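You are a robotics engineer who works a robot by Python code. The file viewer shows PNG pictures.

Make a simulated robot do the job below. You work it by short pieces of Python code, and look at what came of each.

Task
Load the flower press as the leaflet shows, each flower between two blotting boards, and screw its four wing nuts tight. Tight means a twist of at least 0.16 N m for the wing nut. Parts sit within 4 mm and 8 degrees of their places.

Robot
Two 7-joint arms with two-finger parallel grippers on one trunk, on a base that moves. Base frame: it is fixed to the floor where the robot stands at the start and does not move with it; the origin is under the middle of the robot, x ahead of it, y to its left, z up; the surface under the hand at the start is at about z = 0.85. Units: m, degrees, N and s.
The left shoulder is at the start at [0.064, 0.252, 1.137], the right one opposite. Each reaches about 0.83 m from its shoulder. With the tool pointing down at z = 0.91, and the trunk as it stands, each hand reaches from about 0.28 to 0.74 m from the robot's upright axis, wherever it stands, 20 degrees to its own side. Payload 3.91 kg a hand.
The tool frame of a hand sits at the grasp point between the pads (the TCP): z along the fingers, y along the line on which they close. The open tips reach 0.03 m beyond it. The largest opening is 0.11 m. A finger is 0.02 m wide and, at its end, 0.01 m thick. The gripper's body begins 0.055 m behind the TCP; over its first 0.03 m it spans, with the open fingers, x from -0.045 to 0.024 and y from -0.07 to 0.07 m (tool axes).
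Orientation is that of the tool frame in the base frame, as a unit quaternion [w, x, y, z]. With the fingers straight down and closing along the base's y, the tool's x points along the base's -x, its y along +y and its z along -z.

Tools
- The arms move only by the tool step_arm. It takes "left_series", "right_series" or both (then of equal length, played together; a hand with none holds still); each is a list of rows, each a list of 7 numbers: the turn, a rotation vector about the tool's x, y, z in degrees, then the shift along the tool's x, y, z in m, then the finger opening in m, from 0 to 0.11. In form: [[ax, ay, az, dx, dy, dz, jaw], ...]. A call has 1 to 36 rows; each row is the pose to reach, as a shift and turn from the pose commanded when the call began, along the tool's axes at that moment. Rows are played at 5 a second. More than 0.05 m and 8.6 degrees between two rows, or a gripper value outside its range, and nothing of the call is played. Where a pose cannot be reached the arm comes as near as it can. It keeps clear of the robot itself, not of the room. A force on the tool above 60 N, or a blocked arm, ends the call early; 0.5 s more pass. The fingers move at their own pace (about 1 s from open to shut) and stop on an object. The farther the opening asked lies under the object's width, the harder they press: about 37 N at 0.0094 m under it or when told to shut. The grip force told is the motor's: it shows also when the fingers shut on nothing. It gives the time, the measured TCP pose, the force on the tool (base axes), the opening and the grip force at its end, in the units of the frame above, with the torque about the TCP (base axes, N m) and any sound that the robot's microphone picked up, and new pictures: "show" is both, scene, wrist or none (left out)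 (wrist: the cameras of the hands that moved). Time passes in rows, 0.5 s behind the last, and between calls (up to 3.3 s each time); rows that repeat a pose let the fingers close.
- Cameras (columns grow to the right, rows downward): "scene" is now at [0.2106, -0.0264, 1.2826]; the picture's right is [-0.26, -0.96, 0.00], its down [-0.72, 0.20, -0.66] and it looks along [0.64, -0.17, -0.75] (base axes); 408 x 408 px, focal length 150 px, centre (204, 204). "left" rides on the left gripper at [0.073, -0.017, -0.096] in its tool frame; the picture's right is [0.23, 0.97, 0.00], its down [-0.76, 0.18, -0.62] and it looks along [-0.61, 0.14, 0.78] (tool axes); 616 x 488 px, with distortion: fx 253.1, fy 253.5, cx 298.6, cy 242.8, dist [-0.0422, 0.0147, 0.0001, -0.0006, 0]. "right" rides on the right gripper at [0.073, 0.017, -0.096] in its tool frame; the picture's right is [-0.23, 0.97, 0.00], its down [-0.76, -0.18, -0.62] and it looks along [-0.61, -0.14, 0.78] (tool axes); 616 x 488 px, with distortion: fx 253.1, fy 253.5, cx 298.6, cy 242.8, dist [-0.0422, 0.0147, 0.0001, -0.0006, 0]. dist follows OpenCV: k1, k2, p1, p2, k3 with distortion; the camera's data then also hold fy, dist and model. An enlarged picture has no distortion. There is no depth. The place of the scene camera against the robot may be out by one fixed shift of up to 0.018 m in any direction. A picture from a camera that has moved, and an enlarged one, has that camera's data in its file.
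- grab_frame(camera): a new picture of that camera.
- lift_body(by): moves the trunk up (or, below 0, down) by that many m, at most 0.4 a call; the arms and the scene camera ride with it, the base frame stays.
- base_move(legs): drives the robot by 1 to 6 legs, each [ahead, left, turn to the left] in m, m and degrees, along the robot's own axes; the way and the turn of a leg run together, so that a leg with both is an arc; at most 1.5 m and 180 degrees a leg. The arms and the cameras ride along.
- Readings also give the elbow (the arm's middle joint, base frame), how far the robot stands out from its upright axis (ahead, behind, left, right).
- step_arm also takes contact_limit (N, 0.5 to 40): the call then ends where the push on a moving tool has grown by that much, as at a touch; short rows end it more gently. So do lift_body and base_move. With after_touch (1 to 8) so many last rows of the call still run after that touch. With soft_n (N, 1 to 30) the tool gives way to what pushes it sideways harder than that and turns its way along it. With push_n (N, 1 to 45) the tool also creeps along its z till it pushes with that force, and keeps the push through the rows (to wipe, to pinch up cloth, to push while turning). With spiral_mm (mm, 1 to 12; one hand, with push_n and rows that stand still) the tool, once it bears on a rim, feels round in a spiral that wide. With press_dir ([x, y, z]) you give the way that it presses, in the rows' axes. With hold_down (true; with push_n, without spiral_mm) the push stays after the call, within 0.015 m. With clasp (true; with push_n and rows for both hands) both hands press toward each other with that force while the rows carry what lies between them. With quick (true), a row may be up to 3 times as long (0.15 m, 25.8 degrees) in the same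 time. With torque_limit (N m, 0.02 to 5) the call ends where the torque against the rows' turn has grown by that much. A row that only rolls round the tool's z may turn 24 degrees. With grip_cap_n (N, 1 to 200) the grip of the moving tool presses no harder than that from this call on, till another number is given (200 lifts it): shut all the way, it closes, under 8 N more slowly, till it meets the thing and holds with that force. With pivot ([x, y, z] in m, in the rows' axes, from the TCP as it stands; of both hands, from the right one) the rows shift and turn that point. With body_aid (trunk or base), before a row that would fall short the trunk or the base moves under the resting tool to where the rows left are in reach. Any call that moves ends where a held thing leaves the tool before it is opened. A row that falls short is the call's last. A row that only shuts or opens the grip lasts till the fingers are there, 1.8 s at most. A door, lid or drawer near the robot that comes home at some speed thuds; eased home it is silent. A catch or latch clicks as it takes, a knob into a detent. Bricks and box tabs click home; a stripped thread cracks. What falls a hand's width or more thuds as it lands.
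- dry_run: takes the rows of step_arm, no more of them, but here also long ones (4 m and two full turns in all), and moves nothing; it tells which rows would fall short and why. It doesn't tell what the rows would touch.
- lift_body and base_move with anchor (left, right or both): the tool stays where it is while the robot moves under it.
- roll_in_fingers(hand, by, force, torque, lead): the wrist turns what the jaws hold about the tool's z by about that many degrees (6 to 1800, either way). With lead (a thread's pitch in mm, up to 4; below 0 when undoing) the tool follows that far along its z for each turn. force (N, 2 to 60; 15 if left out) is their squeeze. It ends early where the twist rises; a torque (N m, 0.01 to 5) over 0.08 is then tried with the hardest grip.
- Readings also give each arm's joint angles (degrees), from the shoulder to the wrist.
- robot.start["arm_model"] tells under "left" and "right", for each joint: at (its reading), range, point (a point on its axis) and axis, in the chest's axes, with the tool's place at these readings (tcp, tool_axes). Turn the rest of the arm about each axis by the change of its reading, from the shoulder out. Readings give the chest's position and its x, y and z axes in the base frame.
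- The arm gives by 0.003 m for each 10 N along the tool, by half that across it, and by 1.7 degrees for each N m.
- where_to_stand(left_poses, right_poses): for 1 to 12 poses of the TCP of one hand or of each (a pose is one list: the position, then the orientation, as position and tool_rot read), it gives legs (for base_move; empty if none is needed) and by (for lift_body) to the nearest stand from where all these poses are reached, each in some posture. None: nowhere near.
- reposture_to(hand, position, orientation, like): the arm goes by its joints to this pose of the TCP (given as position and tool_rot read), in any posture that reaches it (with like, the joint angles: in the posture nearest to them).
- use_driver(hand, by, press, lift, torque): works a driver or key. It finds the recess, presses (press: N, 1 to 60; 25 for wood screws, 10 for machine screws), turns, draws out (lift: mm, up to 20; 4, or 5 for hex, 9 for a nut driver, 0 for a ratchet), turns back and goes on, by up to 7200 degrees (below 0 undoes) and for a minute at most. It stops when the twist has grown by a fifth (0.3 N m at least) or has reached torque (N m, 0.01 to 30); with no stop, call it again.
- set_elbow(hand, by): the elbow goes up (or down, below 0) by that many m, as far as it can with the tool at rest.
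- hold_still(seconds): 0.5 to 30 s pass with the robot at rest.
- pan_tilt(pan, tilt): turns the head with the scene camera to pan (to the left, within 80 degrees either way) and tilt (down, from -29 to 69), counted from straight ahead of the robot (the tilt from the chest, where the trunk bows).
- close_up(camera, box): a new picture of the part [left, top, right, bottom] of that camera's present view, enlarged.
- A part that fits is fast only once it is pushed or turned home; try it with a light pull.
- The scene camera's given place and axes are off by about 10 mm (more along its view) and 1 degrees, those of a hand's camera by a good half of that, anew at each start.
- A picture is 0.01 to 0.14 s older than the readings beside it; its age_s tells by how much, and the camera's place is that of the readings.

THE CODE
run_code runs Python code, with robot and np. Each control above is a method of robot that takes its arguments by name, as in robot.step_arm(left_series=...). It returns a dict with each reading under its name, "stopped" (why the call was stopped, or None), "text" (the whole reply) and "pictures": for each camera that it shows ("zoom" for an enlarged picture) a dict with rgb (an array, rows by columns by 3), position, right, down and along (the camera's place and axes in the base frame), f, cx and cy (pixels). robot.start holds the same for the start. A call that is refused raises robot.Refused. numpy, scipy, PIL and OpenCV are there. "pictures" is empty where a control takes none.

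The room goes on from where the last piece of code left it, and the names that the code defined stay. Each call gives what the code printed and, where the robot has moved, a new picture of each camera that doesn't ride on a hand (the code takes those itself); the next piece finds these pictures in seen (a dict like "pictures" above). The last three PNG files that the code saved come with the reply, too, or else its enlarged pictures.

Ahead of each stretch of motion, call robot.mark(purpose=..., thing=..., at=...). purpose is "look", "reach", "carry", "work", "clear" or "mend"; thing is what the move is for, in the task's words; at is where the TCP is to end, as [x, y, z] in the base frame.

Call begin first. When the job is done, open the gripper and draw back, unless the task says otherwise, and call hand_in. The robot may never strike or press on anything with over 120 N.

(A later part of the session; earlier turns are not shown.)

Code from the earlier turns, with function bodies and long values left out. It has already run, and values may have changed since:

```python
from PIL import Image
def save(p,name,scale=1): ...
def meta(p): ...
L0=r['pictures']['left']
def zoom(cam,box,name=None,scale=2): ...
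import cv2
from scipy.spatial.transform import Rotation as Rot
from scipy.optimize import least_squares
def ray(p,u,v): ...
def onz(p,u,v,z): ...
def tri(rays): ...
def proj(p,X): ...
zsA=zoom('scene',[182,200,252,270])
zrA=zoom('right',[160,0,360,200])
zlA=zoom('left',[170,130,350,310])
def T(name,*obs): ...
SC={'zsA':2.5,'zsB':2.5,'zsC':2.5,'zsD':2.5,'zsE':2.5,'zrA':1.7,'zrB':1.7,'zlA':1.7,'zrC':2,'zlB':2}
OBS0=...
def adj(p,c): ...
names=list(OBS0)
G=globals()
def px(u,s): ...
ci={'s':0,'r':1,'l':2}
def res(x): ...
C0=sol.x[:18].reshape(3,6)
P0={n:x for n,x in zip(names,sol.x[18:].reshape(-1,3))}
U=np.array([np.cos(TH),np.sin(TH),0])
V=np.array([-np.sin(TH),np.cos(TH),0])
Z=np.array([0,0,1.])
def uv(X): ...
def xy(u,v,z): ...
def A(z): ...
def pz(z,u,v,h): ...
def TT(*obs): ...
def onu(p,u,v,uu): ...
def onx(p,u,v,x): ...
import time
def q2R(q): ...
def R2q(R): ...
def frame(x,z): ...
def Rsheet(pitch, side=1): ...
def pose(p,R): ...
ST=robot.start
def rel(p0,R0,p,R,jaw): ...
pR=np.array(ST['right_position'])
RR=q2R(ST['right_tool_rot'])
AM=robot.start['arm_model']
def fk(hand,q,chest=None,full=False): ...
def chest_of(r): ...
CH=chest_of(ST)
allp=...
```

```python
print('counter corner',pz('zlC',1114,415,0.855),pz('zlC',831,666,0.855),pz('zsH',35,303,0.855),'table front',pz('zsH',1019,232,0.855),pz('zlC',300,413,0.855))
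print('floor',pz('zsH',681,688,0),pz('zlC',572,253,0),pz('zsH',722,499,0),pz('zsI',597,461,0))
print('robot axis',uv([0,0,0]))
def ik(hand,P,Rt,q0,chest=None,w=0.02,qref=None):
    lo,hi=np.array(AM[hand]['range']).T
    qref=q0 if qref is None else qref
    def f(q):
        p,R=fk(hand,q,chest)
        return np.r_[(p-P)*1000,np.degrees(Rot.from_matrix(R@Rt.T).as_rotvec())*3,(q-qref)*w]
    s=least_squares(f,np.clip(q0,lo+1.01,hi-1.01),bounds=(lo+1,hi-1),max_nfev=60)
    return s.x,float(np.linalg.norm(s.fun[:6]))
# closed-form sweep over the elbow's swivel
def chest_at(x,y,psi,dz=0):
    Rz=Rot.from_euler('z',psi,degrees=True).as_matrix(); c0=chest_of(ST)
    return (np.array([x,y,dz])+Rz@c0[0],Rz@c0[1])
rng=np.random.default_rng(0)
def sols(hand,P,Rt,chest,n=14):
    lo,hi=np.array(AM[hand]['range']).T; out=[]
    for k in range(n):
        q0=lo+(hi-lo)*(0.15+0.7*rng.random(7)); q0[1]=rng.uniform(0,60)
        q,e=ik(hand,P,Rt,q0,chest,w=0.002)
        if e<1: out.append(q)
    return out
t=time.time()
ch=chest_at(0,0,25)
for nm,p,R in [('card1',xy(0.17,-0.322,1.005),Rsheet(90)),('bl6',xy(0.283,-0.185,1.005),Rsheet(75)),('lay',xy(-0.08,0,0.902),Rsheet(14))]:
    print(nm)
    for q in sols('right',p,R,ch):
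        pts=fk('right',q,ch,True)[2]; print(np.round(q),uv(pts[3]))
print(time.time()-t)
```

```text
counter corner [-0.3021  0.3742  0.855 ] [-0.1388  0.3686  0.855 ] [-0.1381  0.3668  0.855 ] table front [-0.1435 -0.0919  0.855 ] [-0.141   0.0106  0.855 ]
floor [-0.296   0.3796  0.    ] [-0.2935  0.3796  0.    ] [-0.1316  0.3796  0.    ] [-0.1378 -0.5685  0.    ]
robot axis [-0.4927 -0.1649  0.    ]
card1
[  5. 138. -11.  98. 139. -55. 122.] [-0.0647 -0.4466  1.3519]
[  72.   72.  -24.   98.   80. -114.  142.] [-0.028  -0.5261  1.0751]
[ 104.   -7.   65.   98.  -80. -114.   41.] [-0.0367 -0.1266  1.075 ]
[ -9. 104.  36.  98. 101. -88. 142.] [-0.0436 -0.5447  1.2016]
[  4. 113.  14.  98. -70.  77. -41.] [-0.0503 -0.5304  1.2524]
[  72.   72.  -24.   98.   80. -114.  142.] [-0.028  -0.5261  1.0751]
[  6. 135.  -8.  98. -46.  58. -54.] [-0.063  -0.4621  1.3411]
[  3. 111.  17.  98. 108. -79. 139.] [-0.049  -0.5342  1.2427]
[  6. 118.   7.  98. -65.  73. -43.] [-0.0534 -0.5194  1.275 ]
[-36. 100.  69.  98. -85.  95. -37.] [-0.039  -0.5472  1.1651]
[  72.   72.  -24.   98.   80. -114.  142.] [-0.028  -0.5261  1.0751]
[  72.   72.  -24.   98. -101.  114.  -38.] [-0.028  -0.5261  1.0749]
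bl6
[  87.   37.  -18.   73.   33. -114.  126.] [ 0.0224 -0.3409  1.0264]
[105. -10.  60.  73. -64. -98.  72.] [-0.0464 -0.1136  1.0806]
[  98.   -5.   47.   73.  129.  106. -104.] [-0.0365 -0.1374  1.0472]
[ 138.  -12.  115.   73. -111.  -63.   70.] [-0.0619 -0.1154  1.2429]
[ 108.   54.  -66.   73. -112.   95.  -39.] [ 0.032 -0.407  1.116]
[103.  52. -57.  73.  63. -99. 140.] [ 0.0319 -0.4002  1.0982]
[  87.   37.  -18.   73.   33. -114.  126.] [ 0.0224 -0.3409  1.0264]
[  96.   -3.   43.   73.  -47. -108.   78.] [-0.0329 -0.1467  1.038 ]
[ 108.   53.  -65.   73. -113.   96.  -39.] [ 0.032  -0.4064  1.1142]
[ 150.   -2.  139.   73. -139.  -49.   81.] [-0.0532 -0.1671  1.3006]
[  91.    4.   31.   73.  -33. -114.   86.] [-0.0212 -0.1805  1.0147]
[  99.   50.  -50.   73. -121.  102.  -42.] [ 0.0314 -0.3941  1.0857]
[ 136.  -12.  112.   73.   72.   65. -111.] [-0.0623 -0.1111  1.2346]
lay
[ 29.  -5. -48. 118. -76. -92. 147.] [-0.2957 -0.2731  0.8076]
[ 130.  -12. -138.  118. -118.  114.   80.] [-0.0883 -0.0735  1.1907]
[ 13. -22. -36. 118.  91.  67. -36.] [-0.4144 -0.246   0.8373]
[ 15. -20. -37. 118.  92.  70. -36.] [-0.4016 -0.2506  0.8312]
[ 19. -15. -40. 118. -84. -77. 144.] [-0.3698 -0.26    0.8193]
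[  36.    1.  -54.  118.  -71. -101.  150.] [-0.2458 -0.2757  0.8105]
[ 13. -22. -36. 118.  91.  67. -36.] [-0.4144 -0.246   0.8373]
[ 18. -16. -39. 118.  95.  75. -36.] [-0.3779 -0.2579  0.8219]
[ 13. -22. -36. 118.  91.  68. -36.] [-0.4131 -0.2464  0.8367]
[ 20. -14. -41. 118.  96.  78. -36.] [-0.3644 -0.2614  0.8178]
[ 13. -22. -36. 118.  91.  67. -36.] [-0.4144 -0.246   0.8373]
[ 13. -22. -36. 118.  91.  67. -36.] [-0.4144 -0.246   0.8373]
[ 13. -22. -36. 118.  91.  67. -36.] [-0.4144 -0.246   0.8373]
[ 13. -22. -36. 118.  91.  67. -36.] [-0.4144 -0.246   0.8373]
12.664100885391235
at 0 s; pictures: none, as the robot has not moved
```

```python
for u in (100,200,250,300,400,500): print(u,onz(L0,u,0,0.0),onz(L0,u,0,0.25))
def Rtool(az,pitch,xdir):
    a=np.radians(pitch); b=np.radians(az); h=np.cos(b)*U+np.sin(b)*V
    return frame(xdir,np.cos(a)*h-np.sin(a)*Z)
def Rlay(pitch,az=90):
    b=np.radians(az); return Rtool(az,pitch,-np.sin(b)*U+np.cos(b)*V)
def Rdown(az):  # az: direction of tool x (camera side) in table axes
    b=np.radians(az); return frame(np.cos(b)*U+np.sin(b)*V,-Z)
def jac(hand,q,ch):
    P,Rt,pts,axs=fk(hand,q,ch,True)
    return P,Rt,np.vstack([np.cross(axs,P-pts).T,axs.T])
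def track(hand,q,poses,ch,gain=0.3,n=12):
    lo,hi=np.array(AM[hand]['range']).T; mid=(lo+hi)/2; half=(hi-lo)/2; q=np.array(q,float); out=[]
    for P1,R1 in poses:
        P0_,R0_=fk(hand,q,ch); rv=Rot.from_matrix(R1@R0_.T).as_rotvec()
        worst=999;emax=0
        for k in range(1,n+1):
            Pk=P0_+(P1-P0_)*k/n; Rk=Rot.from_rotvec(rv*k/n).as_matrix()@R0_
            for it in range(6):
                P,Rt,J=jac(hand,q,ch); e=np.r_[Pk-P,Rot.from_matrix(Rk@Rt.T).as_rotvec()]
                Jp=J.T@np.linalg.inv(J@J.T+1e-5*np.eye(6))
                g=-((q-mid)/half)**7*gain*0.3
                dq=Jp@e+(np.eye(7)-Jp@J)@g*(it<4)
                q=np.clip(q+np.degrees(np.clip(dq,-0.3,0.3)),lo,hi)
            P,Rt=fk(hand,q,ch); emax=max(emax,np.linalg.norm(P-Pk)); worst=min(worst,np.min(np.minimum(q-lo,hi-q)))
        out.append((q.copy(),worst,emax,uv(fk(hand,q,ch,True)[2][3])))
    return out
ch=chest_at(0,-0.03,14)
seq=[('card1',xy(0.17,-0.322,1.005),Rsheet(90)),('out',xy(0.03,-0.3,1.05),Rsheet(90)),('over',xy(0,-0.08,1.0),Rlay(22)),('lay',xy(0,-0.08,0.918),Rlay(22)),('up',xy(0,-0.12,1.02),Rlay(30)),('bl5',xy(0.25,-0.185,1.005),Rsheet(90)),('bl6',xy(0.28,-0.185,1.005),Rsheet(75)),('poppy',xy(0.045,-0.4586,0.897),Rdown(180)),('press',xy(0,0,0.9),Rdown(180)),('wD',xy(-0.09,-0.4155,0.89),Rdown(180)),('FL',xy(0.058,0.058,0.95),Rdown(180)),('FL1',xy(0.058,0.058,0.95),Rdown(100)),('FL2',xy(0.058,0.058,0.95),Rdown(260)),('pre',xy(0.05,-0.5,1.0),Rlay(20,70)),('lid',xy(0.2,-0.565,0.875),Rlay(0,70)),('lidlay',xy(-0.02,-0.085,0.925),Rlay(0,70))]
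for q0 in ([104,40,-50,90,60,-100,135],[104,40,-50,90,-120,100,-45],[0,130,0,98,130,-60,130]):
    q,e=ik('right',seq[0][1],seq[0][2],np.array(q0,float),ch); print('start',np.round(q),e)
    for (nm,_,_),(qq,w,em,el) in zip(seq,track('right',q,[(p,R) for _,p,R in seq],ch)): print('  ',nm,np.round(qq),round(w),round(em,4),el)
```

```text
100 [ 0.3171 -0.6419  0.    ] [ 0.3098 -0.4953  0.25  ]
200 [ 0.2356 -0.2941  0.    ] [ 0.2448 -0.2183  0.25  ]
250 [ 0.1953 -0.12    0.    ] [ 0.2128 -0.0797  0.25  ]
300 [0.1546 0.0539 0.    ] [0.1804 0.0587 0.25  ]
400 [ 0.0712  0.4017 -0.    ] [0.114  0.3357 0.25  ]
500 [-0.0114  0.7503  0.    ] [0.0482 0.6133 0.25  ]
start [  96.   52.  -48.   88.   75. -114.  143.] 0.002780488555271502
   card1 [ 116.   58.  -79.   88.   89. -101.  145.] 3 0.0 [-0.0274 -0.5526  1.1391]
   out [133.  65. -90. 118. 103. -99. 169.] 3 0.0 [-0.0554 -0.5912  1.1836]
   over [108.  59. -92. 123.  83. -17.  87.] 7 0.0 [-0.0338 -0.5611  1.1044]
   lay [ 95.  57. -92. 118.  80. -11.  80.] 21 0.0 [-0.0381 -0.554   1.0605]
   up [106.  65. -82. 126.  92. -32.  82.] 18 0.0 [-0.0509 -0.5889  1.1103]
   bl5 [123.  26. -91.  45.  93. -95. 134.] 19 0.0 [ 0.0091 -0.3761  1.1685]
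   bl6 [123.  30. -94.  55.  83. -83. 140.] 21 0.0 [ 0.0096 -0.3994  1.1696]
   poppy [113.  90. -95. 119.  86. -82.  54.] 25 0.0 [-0.1577 -0.687   1.1319]
   press [113.  15. -93.  85.  87. -86.  95.] 22 0.0 [-0.0015 -0.3076  1.1149]
   wD [110.  96. -99. 144.  78. -81.  76.] 0 0.0184 [-0.1901 -0.7031  1.133 ]
   FL [118.   2. -92.  56.  92. -89.  79.] 2 0.0 [-0.0287 -0.2382  1.1438]
   FL1 [120.   2. -95.  56.  95. -88. 159.] 13 0.0 [-0.0291 -0.2379  1.1506]
   FL2 [119.   2. -93.  56.  94. -88.  -1.] 25 0.0 [-0.0289 -0.2381  1.1467]
   pre [ 114.  117. -101.  109.  162.  -50.   -1.] 2 0.0 [-0.3044 -0.7302  1.1378]
   lid [ 47.  62. -20.  33. 163. -89. -20.] 0 0.1405 [-0.1242 -0.622   0.9904]
   lidlay [ 64.  54. -72. 126. 130.  24.  12.] 4 0.0 [-0.0907 -0.5689  0.9691]
start [  96.   52.  -48.   88. -105.  114.  -37.] 0.002777332136169879
   card1 [117.  58. -81.  88. -90. 100. -35.] 3 0.0 [-0.0278 -0.5532  1.1432]
   out [132.  65. -89. 118. -77. 100. -11.] 15 0.0 [-0.0547 -0.5909  1.1809]
   over [108.  59. -92. 123. -97.  17. -93.] 11 0.0 [-0.0338 -0.5611  1.1047]
   lay [  96.   57.  -92.  118. -100.   10. -100.] 21 0.0 [-0.0377 -0.5538  1.0616]
   up [107.  65. -83. 126. -88.  31. -98.] 18 0.0 [-0.0508 -0.589   1.1123]
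   bl5 [123.  26. -93.  46. -86.  94. -46.] 19 0.0 [ 0.0088 -0.3762  1.1711]
   bl6 [125.  30. -97.  55. -94.  82. -40.] 22 0.0 [ 0.009  -0.3992  1.1754]
   poppy [ 115.   90.  -98.  119.  -94.   82. -126.] 25 0.0 [-0.1578 -0.687   1.1318]
   press [114.  14. -95.  85. -92.  84. -85.] 22 0.0 [-0.0013 -0.3072  1.1206]
   wD [ 112.   97. -100.  144. -102.   81. -104.] 0 0.0184 [-0.1904 -0.7033  1.1319]
   FL [ 119.    2.  -93.   56.  -86.   88. -101.] 2 0.0 [-0.0288 -0.2381  1.147 ]
   FL1 [121.   2. -97.  56. -83.  86. -21.] 25 0.0 [-0.0297 -0.2375  1.1562]
   FL2 [ 119.    2.  -94.   56.  -86.   88. -172.] 0 0.0 [-0.0289 -0.2381  1.1478]
   pre [ 128.  119. -108.  109.  -29.   53. -172.] 0 0.0 [-0.3116 -0.7285  1.1004]
   lid [ 170.  116. -147.   51.  -24.   80. -172.] 0 0.1681 [-0.246  -0.6992  1.0175]
   lidlay [ 112.   48. -129.  126.  -61.  -51. -138.] 0 0.1938 [-0.0105 -0.5085  1.0973]
start [-14. 145.  16.  88. 137. -61. 128.] 0.005335733890279743
   card1 [-23. 132.  37.  88. 118. -73. 139.] 5 0.0 [-0.047  -0.5273  1.2724]
   out [ -3. 128.  34. 118. 118. -74. 160.] 12 0.0 [-0.0988 -0.5709  1.3127]
   over [-46. 125.  57. 123.  46.  -1. 132.] 11 0.0 [-0.026  -0.5426  1.1832]
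   lay [-66. 125.  70. 118.  43.  -2. 121.] 0 0.0277 [-0.0226 -0.5416  1.1158]
   up [-16. 134.  26. 127.  62.   9. 128.] 4 0.0 [-0.0597 -0.528   1.295 ]
   bl5 [-14. 147. -26. 107.  73.  23. 172.] 0 0.2937 [-0.0633 -0.4882  1.3259]
   bl6 [-15. 147. -22. 109.  80.  13. 172.] 0 0.3054 [-0.0587 -0.4839  1.3215]
   poppy [ -9. 147. -27. 120.  -0.  19. 171.] 0 0.0415 [-0.0777 -0.4951  1.3411]
   press [-24. 147.  13. 115.  45.   7. 172.] 0 0.1953 [-0.0326 -0.4554  1.2912]
   wD [ -5. 147. -24. 144.  35.  -4. 140.] 0 0.0332 [-0.0921 -0.5005  1.3547]
   FL [-21. 147.   5. 112.  39.  12. 172.] 0 0.3001 [-0.0404 -0.4629  1.3022]
   FL1 [-57. 147.  81.  74.  98. -83. 169.] 0 0.2467 [ 0.0098 -0.4145  1.1617]
   FL2 [-66. 147. 136. 108. 164. 115. 142.] 0 0.5421 [ 0.0102 -0.4224  1.1437]
   pre [-66. 147. 147. 144. 164. 115. 172.] 0 0.4721 [ 0.0097 -0.4269  1.1475]
   lid [-66. 100. 147. 144. 164. 115. 172.] 0 0.6026 [-0.1194 -0.6607  1.1581]
   lidlay [ -66.  121.   87.  139. -164.   36.   15.] 0 0.2325 [-0.032  -0.5605  1.1257]
at 0 s; pictures: none, as the robot has not moved
```

```python
robot.mark(purpose='look',thing='shelf over the table',at=[float(a) for a in ST['right_position']])
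r=robot.pan_tilt(pan=-18,tilt=38); print(r['text']); LAST=r
S1=r['pictures']['scene']; print(meta(S1))
zsJ=zoom('scene',[170,0,330,160],'a.png',2.5); SC['zsJ']=2.5
```

```text
time: 1.1
left_position: [0.354, 0.0961, 1.1302]
left_tool_rot: [0.0, -0.001, 1.0, 0.0]
left_contact_force: [-0.5, 0.3, -1.1]
left_moment: [0.03, 0.02, 0.03]
left_finger_gap: 0.1098
left_finger_force: 0.0
left_joint angles: [121.8, 25.1, -59.9, 119.2, -68.7, 115.2, -79.8]
left_elbow: [0.3741, 0.3701, 1.1788]
right_position: [0.4533, -0.2989, 1.127]
right_tool_rot: [0.0, 0.0, 1.0, 0.0]
right_contact_force: [-0.9, 0.3, 0.2]
right_moment: [0.03, 0.01, 0.01]
right_finger_gap: 0.11
right_finger_force: 0.0
right_joint angles: [-1.6, 134.6, 39.6, 106.4, 127.4, -81.8, 39.6]
right_elbow: [0.2027, -0.4773, 1.3425]
trunk travel left (down, up): [-0.4, 0.114]
robot x, y, heading: [0.0004, -0.0013, -0.1]
stands out: [0.505, 0.291, 0.442, 0.557]
chest position: [0.0459, -0.0005, 1.1455]
chest axes: [[0.8926, 0.0, -0.4508], [0.0, 1.0, 0.0], [0.4508, 0.0, 0.8926]]
head pan, tilt: [-18.0, 38.1]
{'position': array([ 0.2209, -0.0346,  1.3023]), 'right': array([-0.3086, -0.9512,  0.    ]), 'down': array([-0.5872,  0.1905, -0.7867]), 'along': array([ 0.7483, -0.2428, -0.6173]), 'f': 149.8, 'cx': 204.0, 'cy': 204.0, 'age_s': 0.129}
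at 1 s; pictures: scene, a.png
```

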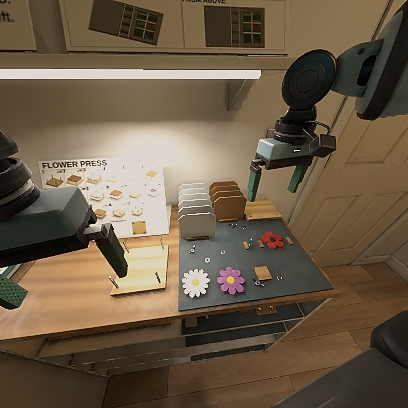

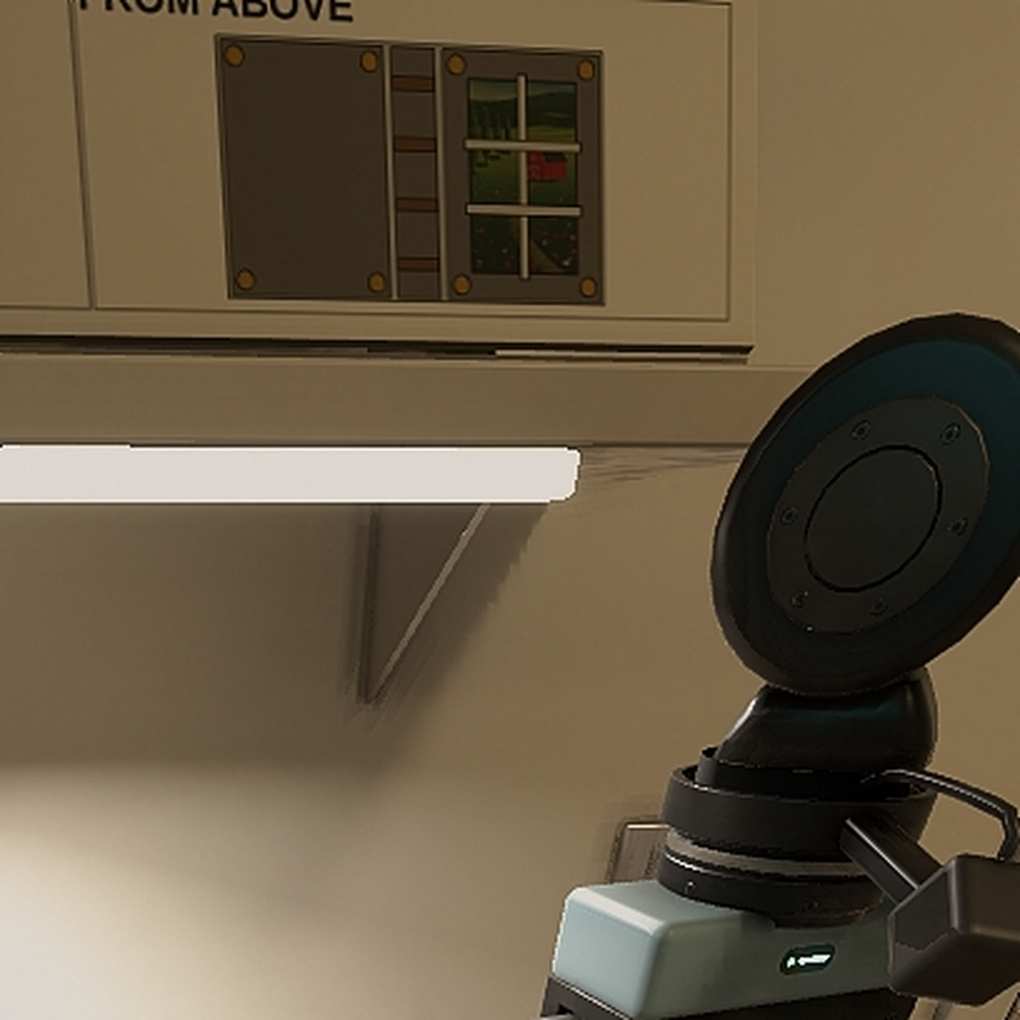

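```python
print('lamp end',TT(('zsF',580,22),('zsJ',577,491)), TT(('zsF',527,43),('zsJ',555,501)))
print('bracket foot',TT(('zsF',218,448),('zsJ',369,705)))
for w in (0.04,0.08,0.1,0.12,0.14,0.18):
    print(w,'front lower',uv(onu(A('zsJ'),600/2.5,443/2.5,w)),'side',uv(onu(A('zsJ'),738/2.5,457/2.5,w)),'upper',uv(onu(A('zsJ'),600/2.5,367/2.5,w))[2],'lamp low',uv(onu(A('zsJ'),300/2.5,501/2.5,w))[2])
print('bracket foot at wall',uv(onu(A('zsJ'),369/2.5,705/2.5,0.335)),uv(onu(A('zsF'),218/2.5,448/2.5,0.335)), 'shelf back',uv(onu(A('zsF'),527/2.5,72/2.5,0.335)))
qa=np.array(ST['right_joint angles'])
ch=chest_of(ST)
for side in (1,-1):
    Pp=xy(0.0,-0.36,1.06); Rp=Rsheet(90,side)
    qb,e=ik('right',Pp,Rp,np.array([115,65,-85,110,90,-95,145 if side>0 else -35.]),ch); print(side,np.round(qb),e)
    for s in np.linspace(0,1,7):
        P,Rt,pts,_=fk('right',qa+(qb-qa)*s,ch,True); print('   ',uv(P),'wrist',uv(pts[5]),'elbow',uv(pts[3]),Rt[:,2])
```

```text
lamp end (array([ 0.1379, -0.3434,  1.3362]), array([0.0003, 0.0003])) (array([ 0.1265, -0.3293,  1.3326]), array([0.002, 0.002]))
bracket foot (array([ 0.3046, -0.3181,  1.2576]), array([0.0009, 0.0009]))
0.04 front lower [ 0.04   -0.3058  1.3403] side [ 0.04   -0.3457  1.3377] upper 1.3547494153424187 lamp low 1.3283633527157173
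0.08 front lower [ 0.08   -0.3236  1.3437] side [ 0.08   -0.3684  1.3408] upper 1.3599813979997668 lamp low 1.330330665765976
0.1 front lower [ 0.1    -0.3325  1.3454] side [ 0.1    -0.3798  1.3424] upper 1.362597389328441 lamp low 1.3313143222911052
0.12 front lower [ 0.12   -0.3414  1.3472] side [ 0.12   -0.3912  1.3439] upper 1.3652133806571152 lamp low 1.3322979788162346
0.14 front lower [ 0.14   -0.3503  1.3489] side [ 0.14   -0.4025  1.3455] upper 1.3678293719857895 lamp low 1.333281635341364
0.18 front lower [ 0.18   -0.3681  1.3523] side [ 0.18   -0.4253  1.3486] upper 1.3730613546431376 lamp low 1.3352489483916223
bracket foot at wall [ 0.335  -0.3276  1.2543] [ 0.335  -0.3257  1.2557] shelf back [ 0.335  -0.4146  1.3457]
1 [ 125.   58.  -80.  114.  101. -104.  158.] 0.0032513812911313363
    [ 0.0091 -0.373   1.1272] wrist [ 0.009  -0.3729  1.3171] elbow [-0.2046 -0.5942  1.3431] [ 0.0003 -0.0008 -1.    ]
    [-0.0042 -0.4945  1.1422] wrist [-0.0165 -0.5026  1.3315] elbow [-0.2795 -0.6634  1.3156] [ 0.0719  0.0294 -0.997 ]
    [-0.0279 -0.5568  1.1104] wrist [-0.0402 -0.5876  1.2974] elbow [-0.3198 -0.7091  1.2492] [ 0.0942  0.1472 -0.9846]
    [-0.0324 -0.5507  1.0624] wrist [-0.0359 -0.6056  1.2441] elbow [-0.3117 -0.7252  1.1742] [ 0.0726  0.2804 -0.9571]
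    [-0.0196 -0.494   1.0331] wrist [-0.0093 -0.5572  1.2119] elbow [-0.2615 -0.7121  1.124 ] [ 0.01    0.337  -0.9414]
    [-0.0063 -0.4198  1.0348] wrist [ 0.0104 -0.4645  1.2186] elbow [-0.1928 -0.6756  1.1215] [-0.0413  0.2479 -0.9679]
    [ 0.   -0.36  1.06] wrist [ 0.     -0.36    1.2499] elbow [-0.137  -0.625   1.1709] [-0.  0. -1.]
-1 [ 125.   58.  -80.  114.  101. -104.  -22.] 0.0032509572545190136
    [ 0.0091 -0.373   1.1272] wrist [ 0.009  -0.3729  1.3171] elbow [-0.2046 -0.5942  1.3431] [ 0.0003 -0.0008 -1.    ]
    [-0.0042 -0.4945  1.1422] wrist [-0.0165 -0.5026  1.3315] elbow [-0.2795 -0.6634  1.3156] [ 0.0719  0.0294 -0.997 ]
    [-0.0279 -0.5568  1.1104] wrist [-0.0402 -0.5876  1.2975] elbow [-0.3198 -0.7091  1.2492] [ 0.0942  0.1472 -0.9846]
    [-0.0324 -0.5507  1.0624] wrist [-0.0359 -0.6056  1.2442] elbow [-0.3117 -0.7252  1.1742] [ 0.0726  0.2803 -0.9572]
    [-0.0196 -0.494   1.0331] wrist [-0.0094 -0.5572  1.2119] elbow [-0.2615 -0.7121  1.124 ] [ 0.0101  0.337  -0.9415]
    [-0.0063 -0.4198  1.0348] wrist [ 0.0103 -0.4645  1.2186] elbow [-0.1929 -0.6756  1.1215] [-0.0412  0.2479 -0.9679]
    [ 0.   -0.36  1.06] wrist [ 0.     -0.36    1.2499] elbow [-0.137  -0.625   1.1709] [ 0.0001 -0.     -1.    ]
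at 1 s; pictures: none, as the robot has not moved
```

```python
LOG=[]
def upd(r):
    global LAST,CH
    LAST=r; CH=chest_of(r); return r
def cur(h): return np.array(LAST[h+'_position'],float),q2R(LAST[h+'_tool_rot'])
def brief(r,h='right'):
    P=np.array(r[h+'_position']); print('t',r['time'],'stop',r['stopped'],h,'uvz',uv(P),'F',r[h+'_contact_force'],'M',r[h+'_moment'],'gap',r[h+'_finger_gap'],r[h+'_finger_force'],'q',r[h+'_joint angles'],'elb',uv(r[h+'_elbow']))
    extra=[l for l in r['text'].split('\n') if not any(l.startswith(k) for k in ('time','left_','right_','trunk travel','robot x','stands out','chest','head pan'))]
    if extra: print('   ',extra)
def mark(purpose,thing,P): robot.mark(purpose=purpose,thing=thing,at=[float(a) for a in P])
Rz=Rot.from_euler('z',10,degrees=True).as_matrix(); sh=np.array([0,0.03,0])
Pw=xy(0.03,-0.322,1.07); Rw=Rsheet(90,-1)
Pp=Rz.T@(Pw-sh); Rp=Rz.T@Rw
qb,e=ik('right',Pp,Rp,np.array([125,65,-85,110,95,-100,-25.]),CH,w=0.05); print(np.round(qb),e,uv(Pp))
mark('reach','brown card',Pp)
r=upd(robot.reposture_to(hand='right',position=[float(a) for a in Pp],orientation=R2q(Rp),like=[float(a) for a in qb])); brief(r); brief(r,'left')
```

```text
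[ 129.   70.  -82.  114.  102. -106.  -23.] 0.007163953436477704 [-0.0048 -0.4404  1.07  ]
t 6.6 stop None right uvz [-0.0038 -0.4399  1.0699] F [-0.1, 0.7, -0.7] M [0.01, -0.01, -0.02] gap 0.11 0.0 q [124.1, 69.5, -76.3, 114.0, 101.1, -107.6, -22.5] elb [-0.1866 -0.6688  1.162 ]
t 6.6 stop None left uvz [-0.1633 -0.0036  1.1303] F [-0.6, 0.4, 0.0] M [0.02, -0.01, -0.01] gap 0.1098 0.1 q [121.7, 25.0, -59.7, 119.1, -68.7, 115.3, -79.7] elb [-0.1948  0.2698  1.1782]
at 7 s; pictures: scene
```

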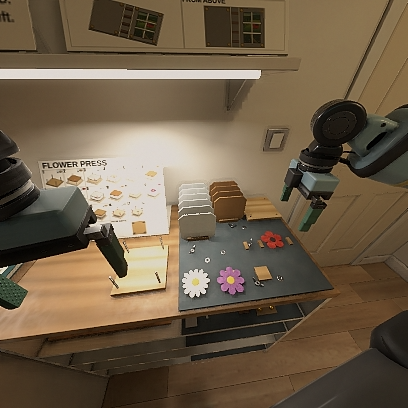

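```python
from scipy import ndimage as ndi
VIEWS=[]; OBS=[]   # obs: (view, name, x, y, sigma) in normalised camera coordinates
EPOCH=0
def newview(cam,p):
    VIEWS.append(dict(cam=cam,ep=EPOCH,pos=np.array(p['position'],float),R=Rot.from_matrix(np.stack([p['right'],p['down'],p['along']],1)).as_matrix(),chest=CH[1].copy())); return len(VIEWS)-1
def addobs(vi,name,p,u,v,sig=0.7):
    OBS.append((vi,name,(u-p['cx'])/p['f'],(v-p['cy'])/p['f'],sig/p['f']))
# first three views
CHs=CH; CH=chest_of(ST)
v0={'s':newview('scene',zsA),'r':newview('right',zrA),'l':newview('left',zlA)}; CH=CHs
for n in names:
    for z,u,v in OBS0[n]: addobs(v0[z[1]],n,G[z],px(u,SC[z]),px(v,SC[z]),0.8)
LM={n:P0[n].copy() for n in names}
CAL={}
for k,c in (('s','scene'),('r','right'),('l','left')):
    vw=VIEWS[v0[k]]; CAL[c]=np.r_[vw['R'].T@C0[ci[k],:3],vw['R'].T@C0[ci[k],3:]]
EPC={0:np.zeros(3)}; VN={}
GROUPS=[['wA','wB','wC','wD'],['bNR','bNL','bFR','bFL'],['cNR','cNL','cFR','cFL'],['n1','n2','n3','n4'],['k1','k2','k3','k4'],['cardTL','cardTR','card2TL','card2TR']]
def campose(pos,R,cal,ep,vn=None):
    pos=pos+R@cal[:3]; R=R@Rot.from_rotvec(cal[3:]).as_matrix()
    if vn is not None: pos=pos+vn[:3]; R=Rot.from_rotvec(vn[3:]).as_matrix()@R
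    Re=Rot.from_rotvec([0,0,ep[2]]).as_matrix()
    return Re@pos+np.array([ep[0],ep[1],0]),Re@R
def fix(cam,p,vi=None):
    R=Rot.from_matrix(np.stack([p['right'],p['down'],p['along']],1)).as_matrix()
    pos,R=campose(np.array(p['position'],float),R,CAL[cam],EPC[EPOCH if vi is None else VIEWS[vi]['ep']],VN.get(vi))
    q=dict(p); q.update(position=pos,right=R[:,0],down=R[:,1],along=R[:,2]); return q
ZPRI={}
def BA(verbose=True,sp=0.0005,sr=0.1):
    from scipy.sparse import lil_matrix
    cnt={}
    for o in OBS: cnt.setdefault(o[1],set()).add(o[0])
    nm=[n for n in cnt if len(cnt[n])>=2 or any(n in g for g in GROUPS)]; ix={n:i for i,n in enumerate(nm)}
    ob=[o for o in OBS if o[1] in ix]; cams=['scene','right','left']; eps=[e for e in EPC if e>0]; nv=len(VIEWS)
    vi=np.array([o[0] for o in ob]); li=np.array([ix[o[1]] for o in ob]); xyo=np.array([o[2:4] for o in ob]); sg=np.array([o[4] for o in ob])
    def unpack(x):
        C=x[:18].reshape(3,6); k=18; E={0:np.zeros(3)}
        for e in eps: E[e]=x[k:k+3]; k+=3
        N=x[k:k+6*nv].reshape(nv,6); k+=6*nv
        return C,E,N,x[k:].reshape(-1,3)
    def f(x):
        C,E,N,X=unpack(x)
        cp=[campose(w['pos'],w['R'],C[cams.index(w['cam'])],E[w['ep']],N[i]) for i,w in enumerate(VIEWS)]
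        pos=np.array([c[0] for c in cp])[vi]; R=np.array([c[1] for c in cp])[vi]
        Y=np.einsum('nij,ni->nj',R,X[li]-pos); rr=((Y[:,:2]/Y[:,2:])-xyo)/sg[:,None]
        rr=rr*np.sqrt(2*(np.sqrt(1+rr**2/4)-1)*4/(rr**2+1e-12)+(np.abs(rr)<1e-5))
        out=[rr.ravel(),C[0,:3]/0.013,C[0,3:]/np.radians(0.8),C[1:,:3].ravel()/0.004,C[1:,3:].ravel()/np.radians(0.5),N[:,:3].ravel()/sp,N[:,3:].ravel()/np.radians(sr)]
        for e in eps: out+=[E[e][:2]/0.004,E[e][2:]/np.radians(0.3)]
        for g in GROUPS:
            zz=np.array([X[ix[n],2] for n in g if n in ix])
            if len(zz)>1: out.append((zz-zz.mean())/0.0002)
        for n,(z0,s) in ZPRI.items():
            if n in ix: out.append([(X[ix[n],2]-z0)/s])
        return np.concatenate(out)
    x0=np.concatenate([np.array([CAL[c] for c in cams]).ravel()]+[EPC[e] for e in eps]+[np.array([VN.get(i,np.zeros(6)) for i in range(nv)]).ravel(),np.array([LM[n] for n in nm]).ravel()])
    s=least_squares(f,x0,x_scale=0.001,max_nfev=15); C,E,N,X=unpack(s.x)
    for i,c in enumerate(cams): CAL[c]=C[i].copy()
    for e in eps: EPC[e]=E[e].copy()
    for i in range(nv): VN[i]=N[i].copy()
    for n in nm: LM[n]=X[ix[n]].copy()
    rr=s.fun[:2*len(ob)].reshape(-1,2)
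    if verbose:
        for c in cams: print(c,CAL[c][:3]*1000,np.degrees(CAL[c][3:]))
        print('epochs',{e:(EPC[e][:2]*1000,round(np.degrees(EPC[e][2]),3)) for e in eps},'rms',np.sqrt(np.mean(rr**2)),'view noise',np.sqrt(np.mean(N[:,:3]**2))*1000,np.degrees(np.sqrt(np.mean(N[:,3:]**2))))
        print('bad',[(o[0],o[1],np.round(a,1).tolist()) for o,a in zip(ob,rr) if np.abs(a).max()>2.5])
def snap(cam):
    p=robot.grab_frame(camera=cam)['pictures'][cam]; return p
def zoomat(cam,full,X,mag=6,vi=None):
    u,v=proj(fix(cam,full,vi),X)[0]; H,W=full['rgb'].shape[:2]; w,h=W/mag,H/mag
    if not(0<=u<W and 0<=v<H) or (np.array(X)-full['position'])@full['along']<0: return None
    l=min(max(u-w/2,0),W-w); t=min(max(v-h/2,0),H-h)
    return zoom(cam,[round(l),round(t),round(l+w),round(t+h)])
def circfit(z,zc,X,radii,search=0.006,color=False):
    im=np.asarray(z['rgb'],float); g=[ndi.gaussian_filter(im[...,k],1.0) for k in range(3)]
    gx=[ndi.sobel(a,1) for a in g]; gy=[ndi.sobel(a,0) for a in g]
    a=np.linspace(0,2*np.pi,72,endpoint=False); c=proj(zc,X)[0]; pts=[];nr=[]
    for r_ in radii:
        p=proj(zc,X+r_*np.stack([np.cos(a),np.sin(a),0*a],1)); t=np.roll(p,-1,0)-np.roll(p,1,0); t/=np.linalg.norm(t,axis=1)[:,None]
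        pts.append(p); nr.append(np.stack([t[:,1],-t[:,0]],1))
    pts=np.vstack(pts); nr=np.vstack(nr); sc=zc['f']/((X-zc['position'])@zc['along'])
    def score(D):
        q=pts[None]+D[:,None]; co=[q[...,1].ravel(),q[...,0].ravel()]; e=0
        for k in range(3):
            e=e+(ndi.map_coordinates(gx[k],co,order=1).reshape(len(D),-1)*nr[:,0]+ndi.map_coordinates(gy[k],co,order=1).reshape(len(D),-1)*nr[:,1])**2
        return (e**0.3).mean(1)
    n=int(search*sc); g1=np.arange(-n,n+1,1.0 if n<40 else 1.5); D=np.stack(np.meshgrid(g1,g1),-1).reshape(-1,2); s=score(D); d=D[s.argmax()]
    g2=np.arange(-1.5,1.51,0.15); D2=d+np.stack(np.meshgrid(g2,g2),-1).reshape(-1,2); s2=score(D2); d=D2[s2.argmax()]
    return c+d,pts+d,float(s2.max()/np.median(s))
RAD={'wA':[0.009,0.0032],'wB':[0.009,0.0032],'wC':[0.009,0.0032],'wD':[0.009,0.0032],'daisy':[0.0105],'purple':[0.0105],'poppy':[0.0105],'lhNL':[0.0033],'lhFR':[0.0033],'lhNR':[0.0033],'lhFL':[0.0033],'n1':[0.005,0.0027],'n2':[0.005,0.0027],'n3':[0.005,0.0027],'n4':[0.005,0.0027],'bNR':[0.0019],'bNL':[0.0019],'bFR':[0.0019],'bFL':[0.0019]}
LM['bFL']=xy(0.0585,0.0585,0.926); LM['lhNR']=xy(0.168,-0.5365,0.88); LM['lhFL']=xy(0.285,-0.42,0.88)
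GROUPS.append(['lhNL','lhFR','lhNR','lhFL'])
def tile(z,c,pts,name,half=70,out=200):
    im=np.asarray(z['rgb']).astype(np.uint8); s=out/(2*half)
    M=np.array([[s,0,out/2-s*c[0]],[0,s,out/2-s*c[1]]]); t=cv2.warpAffine(im,M,(out,out),flags=cv2.INTER_CUBIC)
    for p in pts[::3]: cv2.circle(t,tuple(np.round((M@[p[0],p[1],1])*16).astype(int).tolist()),10,(255,0,255),-1,cv2.LINE_AA,4)
    cv2.putText(t,name,(3,14),0,0.5,(0,255,0),1); return t
def sheet(tiles,name,cols=6):
    while len(tiles)%cols: tiles=tiles+[np.zeros_like(tiles[0])]
    Image.fromarray(np.vstack([np.hstack(tiles[i:i+cols]) for i in range(0,len(tiles),cols)])).save(name)
def detect(cam,which,name='a.png',search=0.005):
    full=snap(cam); out={}; tiles=[]
    for n in which:
        z=zoomat(cam,full,LM[n])
        if z is None: continue
        zc=fix(cam,z); c0=proj(zc,LM[n])[0]
        if not(0<c0[0]<z['rgb'].shape[1] and 0<c0[1]<z['rgb'].shape[0]): continue
        c,pts,q=circfit(z,zc,LM[n],RAD[n],search); sc=zc['f']/((LM[n]-zc['position'])@zc['along'])
        out[n]=(z,c,q); tiles.append(tile(z,c,pts,'%s %.1f'%(n,q),half=max(RAD[n][0]*1.7,0.007)*sc))
        print(n,'off mm',np.round((c-c0)/sc*1000,1),end='; ')
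    print()
    if tiles: sheet(tiles,name)
    return dict(cam=cam,full=full,det=out)
def accept(D,skip=(),sig=0.7):
    vi=newview(D['cam'],D['full']); D['vi']=vi
    for n,(z,c,q) in D['det'].items():
        if n not in skip: addobs(vi,n,z,c[0],c[1],sig)
    return vi
ALL=list(RAD)
Dr=detect('right',ALL,'a.png'); Ds=detect('scene',ALL,'b.png'); save(Dr['full'],'c.png',1.6)
```

```text
wA off mm [-0.6 -1.5]; wB off mm [-0.7 -1.7]; wC off mm [-1.6 -1.8]; wD off mm [-0.2 -2.9]; daisy off mm [-0.4 -1.4]; purple off mm [ 0.  -2.3]; poppy off mm [-1.5 -2.1]; lhNL off mm [-1.5 -2.2]; lhFR off mm [-3.2 -1.8]; lhNR off mm [-2.3 -2.9]; lhFL off mm [-3.2 -1.3]; n1 off mm [-0.9 -0.4]; n2 off mm [-0.4 -0.9]; n3 off mm [-0.5 -3.2]; n4 off mm [-1.4 -2.8]; bNR off mm [-4.5 -4.2]; bNL off mm [-1.6 -3.8]; bFR off mm [4.2 4.8]; bFL off mm [-4.6 -0.2]; 
wA off mm [-0.7  2.4]; wB off mm [-0.7  2.5]; wC off mm [-0.9  2.5]; wD off mm [-0.9  2.4]; daisy off mm [-0.8  2.7]; purple off mm [-0.8  2.4]; poppy off mm [-1.1  2.5]; lhNL off mm [-0.9  2.5]; lhFR off mm [-1.2  2.9]; lhNR off mm [-0.9  2.6]; lhFL off mm [ 0.2 -2.5]; n1 off mm [0.3 3.6]; n2 off mm [-1.5  3.7]; n3 off mm [-1.   2.2]; n4 off mm [-2.1  3.3]; bNR off mm [-0.8  2.5]; bNL off mm [-0.4  2.2]; bFR off mm [-0.8  2.4]; bFL off mm [2.  5.1];
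at 7 s; pictures: a.png, b.png, c.png
```

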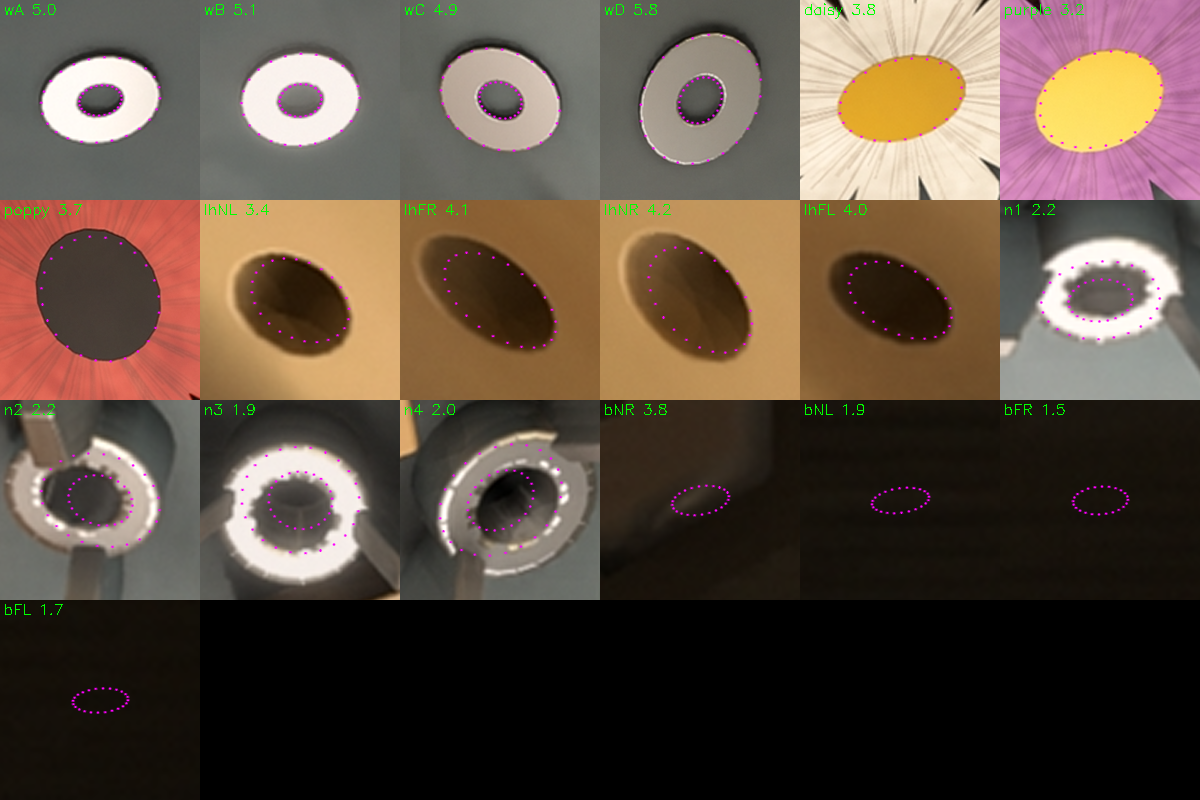

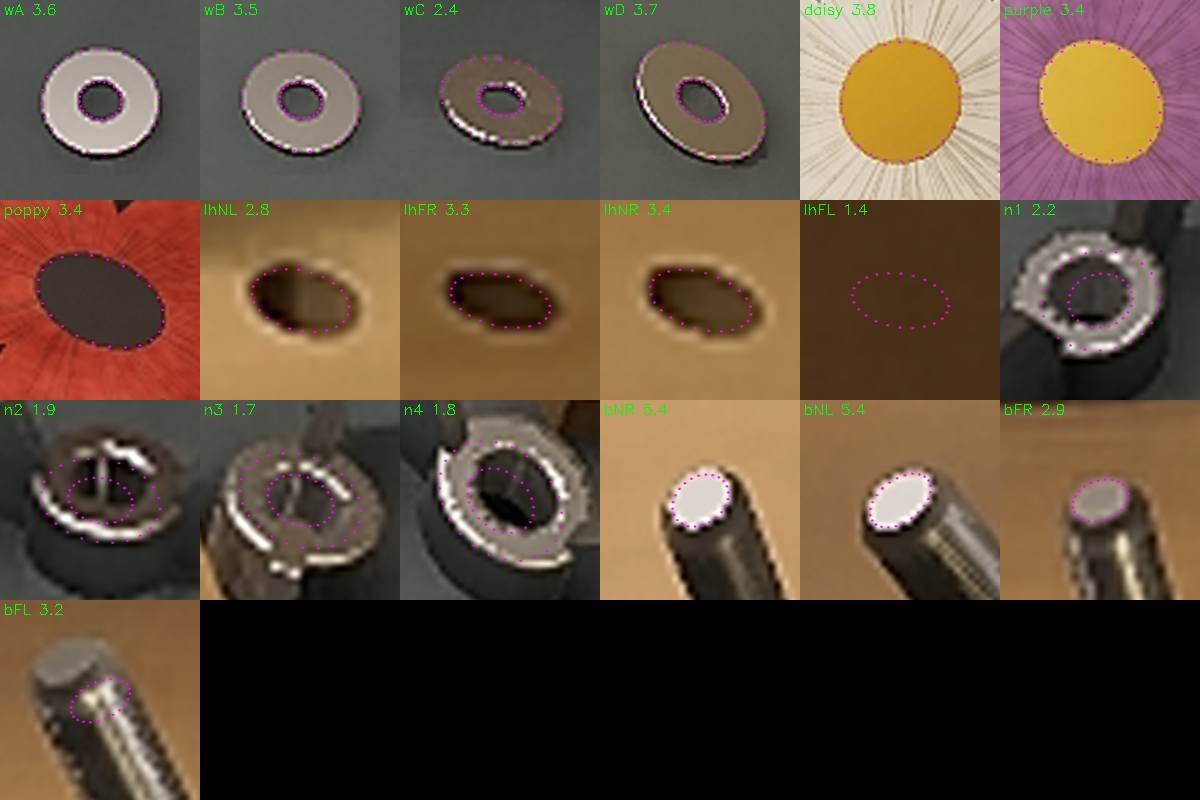

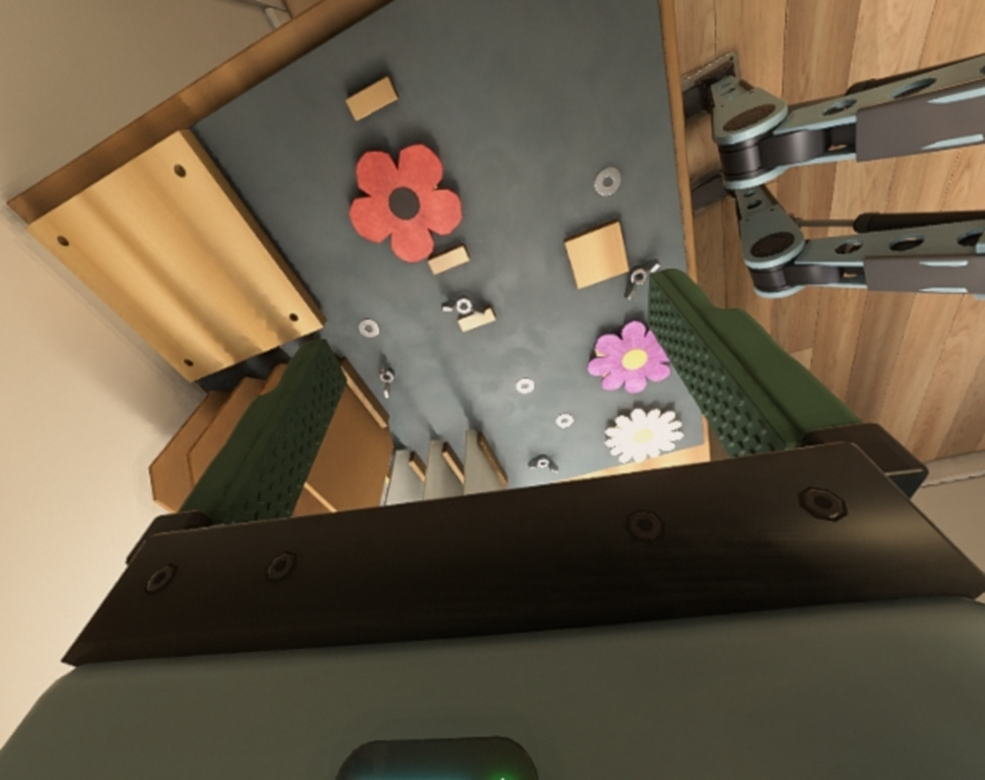

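```python
for n in RAD:
    if n.startswith('lh'): RAD[n]=[0.00395]
    if n in('n1','n2','n3','n4'): RAD[n]=[0.0059,0.0034]
RAD['poppy']=[0.011]; RAD['purple']=[0.0108]
Dr=detect('right',[n for n in ALL if n[0]!='b'],'a.png'); Ds=detect('scene',[n for n in ALL if n not in('lhFL',)],'b.png',0.004)
accept(Dr,skip=('n1','n2','n3','n4'),sig=1.0); accept(Ds,skip=('bFL','n1','n2','n3','n4'))
BA()
for n in LM: print(n,uv(LM[n]),end='; ')
f=fix('right',Dr['full'],Dr['vi'])
for h in (0.4,0.5): print('knee',uv(onz(f,720/1.6,160/1.6,h)),uv(onz(f,742/1.6,262/1.6,h)))
print('toe',uv(onz(f,683/1.6,85/1.6,0.02)),uv(onz(f,695/1.6,200/1.6,0.02)))
```

```text
wA off mm [-0.6 -1.5]; wB off mm [-0.7 -1.7]; wC off mm [-1.6 -1.8]; wD off mm [-0.2 -2.9]; daisy off mm [-0.4 -1.4]; purple off mm [-0.3 -2. ]; poppy off mm [-1.9 -2.9]; lhNL off mm [-2.1 -1.9]; lhFR off mm [-4.  -2.3]; lhNR off mm [-3.1 -3.1]; lhFL off mm [-3.9 -1.4]; n1 off mm [-0.3 -1.3]; n2 off mm [-1.7 -1.3]; n3 off mm [-1. -2.]; n4 off mm [ 0.2 -2.3]; 
wA off mm [-0.7  2.4]; wB off mm [-0.7  2.5]; wC off mm [-0.9  2.5]; wD off mm [-0.9  2.4]; daisy off mm [-0.8  2.7]; purple off mm [-0.7  2.4]; poppy off mm [-1.1  2.4]; lhNL off mm [-0.6  2.6]; lhFR off mm [-1.1  2.7]; lhNR off mm [-0.8  2.6]; n1 off mm [-0.6  2.9]; n2 off mm [-1.2  3. ]; n3 off mm [-1.2  3. ]; n4 off mm [-1.   2.6]; bNR off mm [-0.8  2.5]; bNL off mm [-0.4  2.2]; bFR off mm [-0.8  2.4]; bFL off mm [-0.5  2.2]; 
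scene [  8.4589   0.4761 -13.021 ] [ 0.9558 -0.0004  0.3595]
right [-2.0666  0.8264  1.4022] [-0.3156 -0.3654 -0.5218]
left [-4.7624  1.1705  4.7829] [0.7718 0.1249 0.211 ]
epochs {} rms 0.33820124821851233 view noise 0.1626977858993801 0.027667326301271764
bad []
wA [ 0.0013 -0.2099  0.8617]; wB [ 0.0242 -0.2689  0.8617]; wC [ 0.1288 -0.3811  0.8617]; wD [-0.0871 -0.417   0.8617]; daisy [-0.0688 -0.1647  0.8701]; purple [-0.0771 -0.2666  0.8701]; poppy [ 0.0472 -0.4601  0.8703]; n1 [ 0.0402 -0.1628  0.868 ]; n2 [ 0.1381 -0.333   0.8679]; n3 [ 0.0423 -0.3715  0.868 ]; n4 [-0.0941 -0.3421  0.8679]; bNR [-0.0557 -0.0614  0.9263]; bNL [-0.0555  0.0548  0.9263]; bFR [ 0.0606 -0.0615  0.9263]; cNR [-0.0713 -0.0776  0.8655]; cNL [-0.0716  0.071   0.8654]; cFR [ 0.0774 -0.0775  0.8654]; cFL [0.0777 0.072  0.8655]; matNL [-0.131  -0.1148  0.8576]; lhNL [ 0.1696 -0.4213  0.8804]; lhFR [ 0.2857 -0.5385  0.8805]; lcNL [ 0.1531 -0.4038  0.8794]; lcNLb [ 0.1526 -0.4048  0.8698]; cardTL [ 0.1727 -0.2786  0.9891]; cardTR [ 0.1719 -0.3697  0.9891]; card2TL [ 0.2124 -0.2785  0.9891]; card2TR [ 0.2119 -0.3697  0.9891]; k1 [-0.0474 -0.3503  0.8675]; k2 [-0.0475 -0.3903  0.8675]; k3 [-0.0873 -0.3898  0.8675]; k4 [-0.087  -0.3499  0.8674]; bFL [0.0585 0.0585 0.926 ]; lhNR [ 0.169  -0.5377  0.8804]; lhFL [ 0.2864 -0.422   0.8804]; knee [-0.3534 -0.243   0.4   ] [-0.3838 -0.0391  0.4   ]
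knee [-0.3115 -0.2774  0.5   ] [-0.3379 -0.1001  0.5   ]
toe [-0.443  -0.3065  0.02  ] [-0.4452 -0.0368  0.02  ]
at 7 s; pictures: a.png, b.png
```

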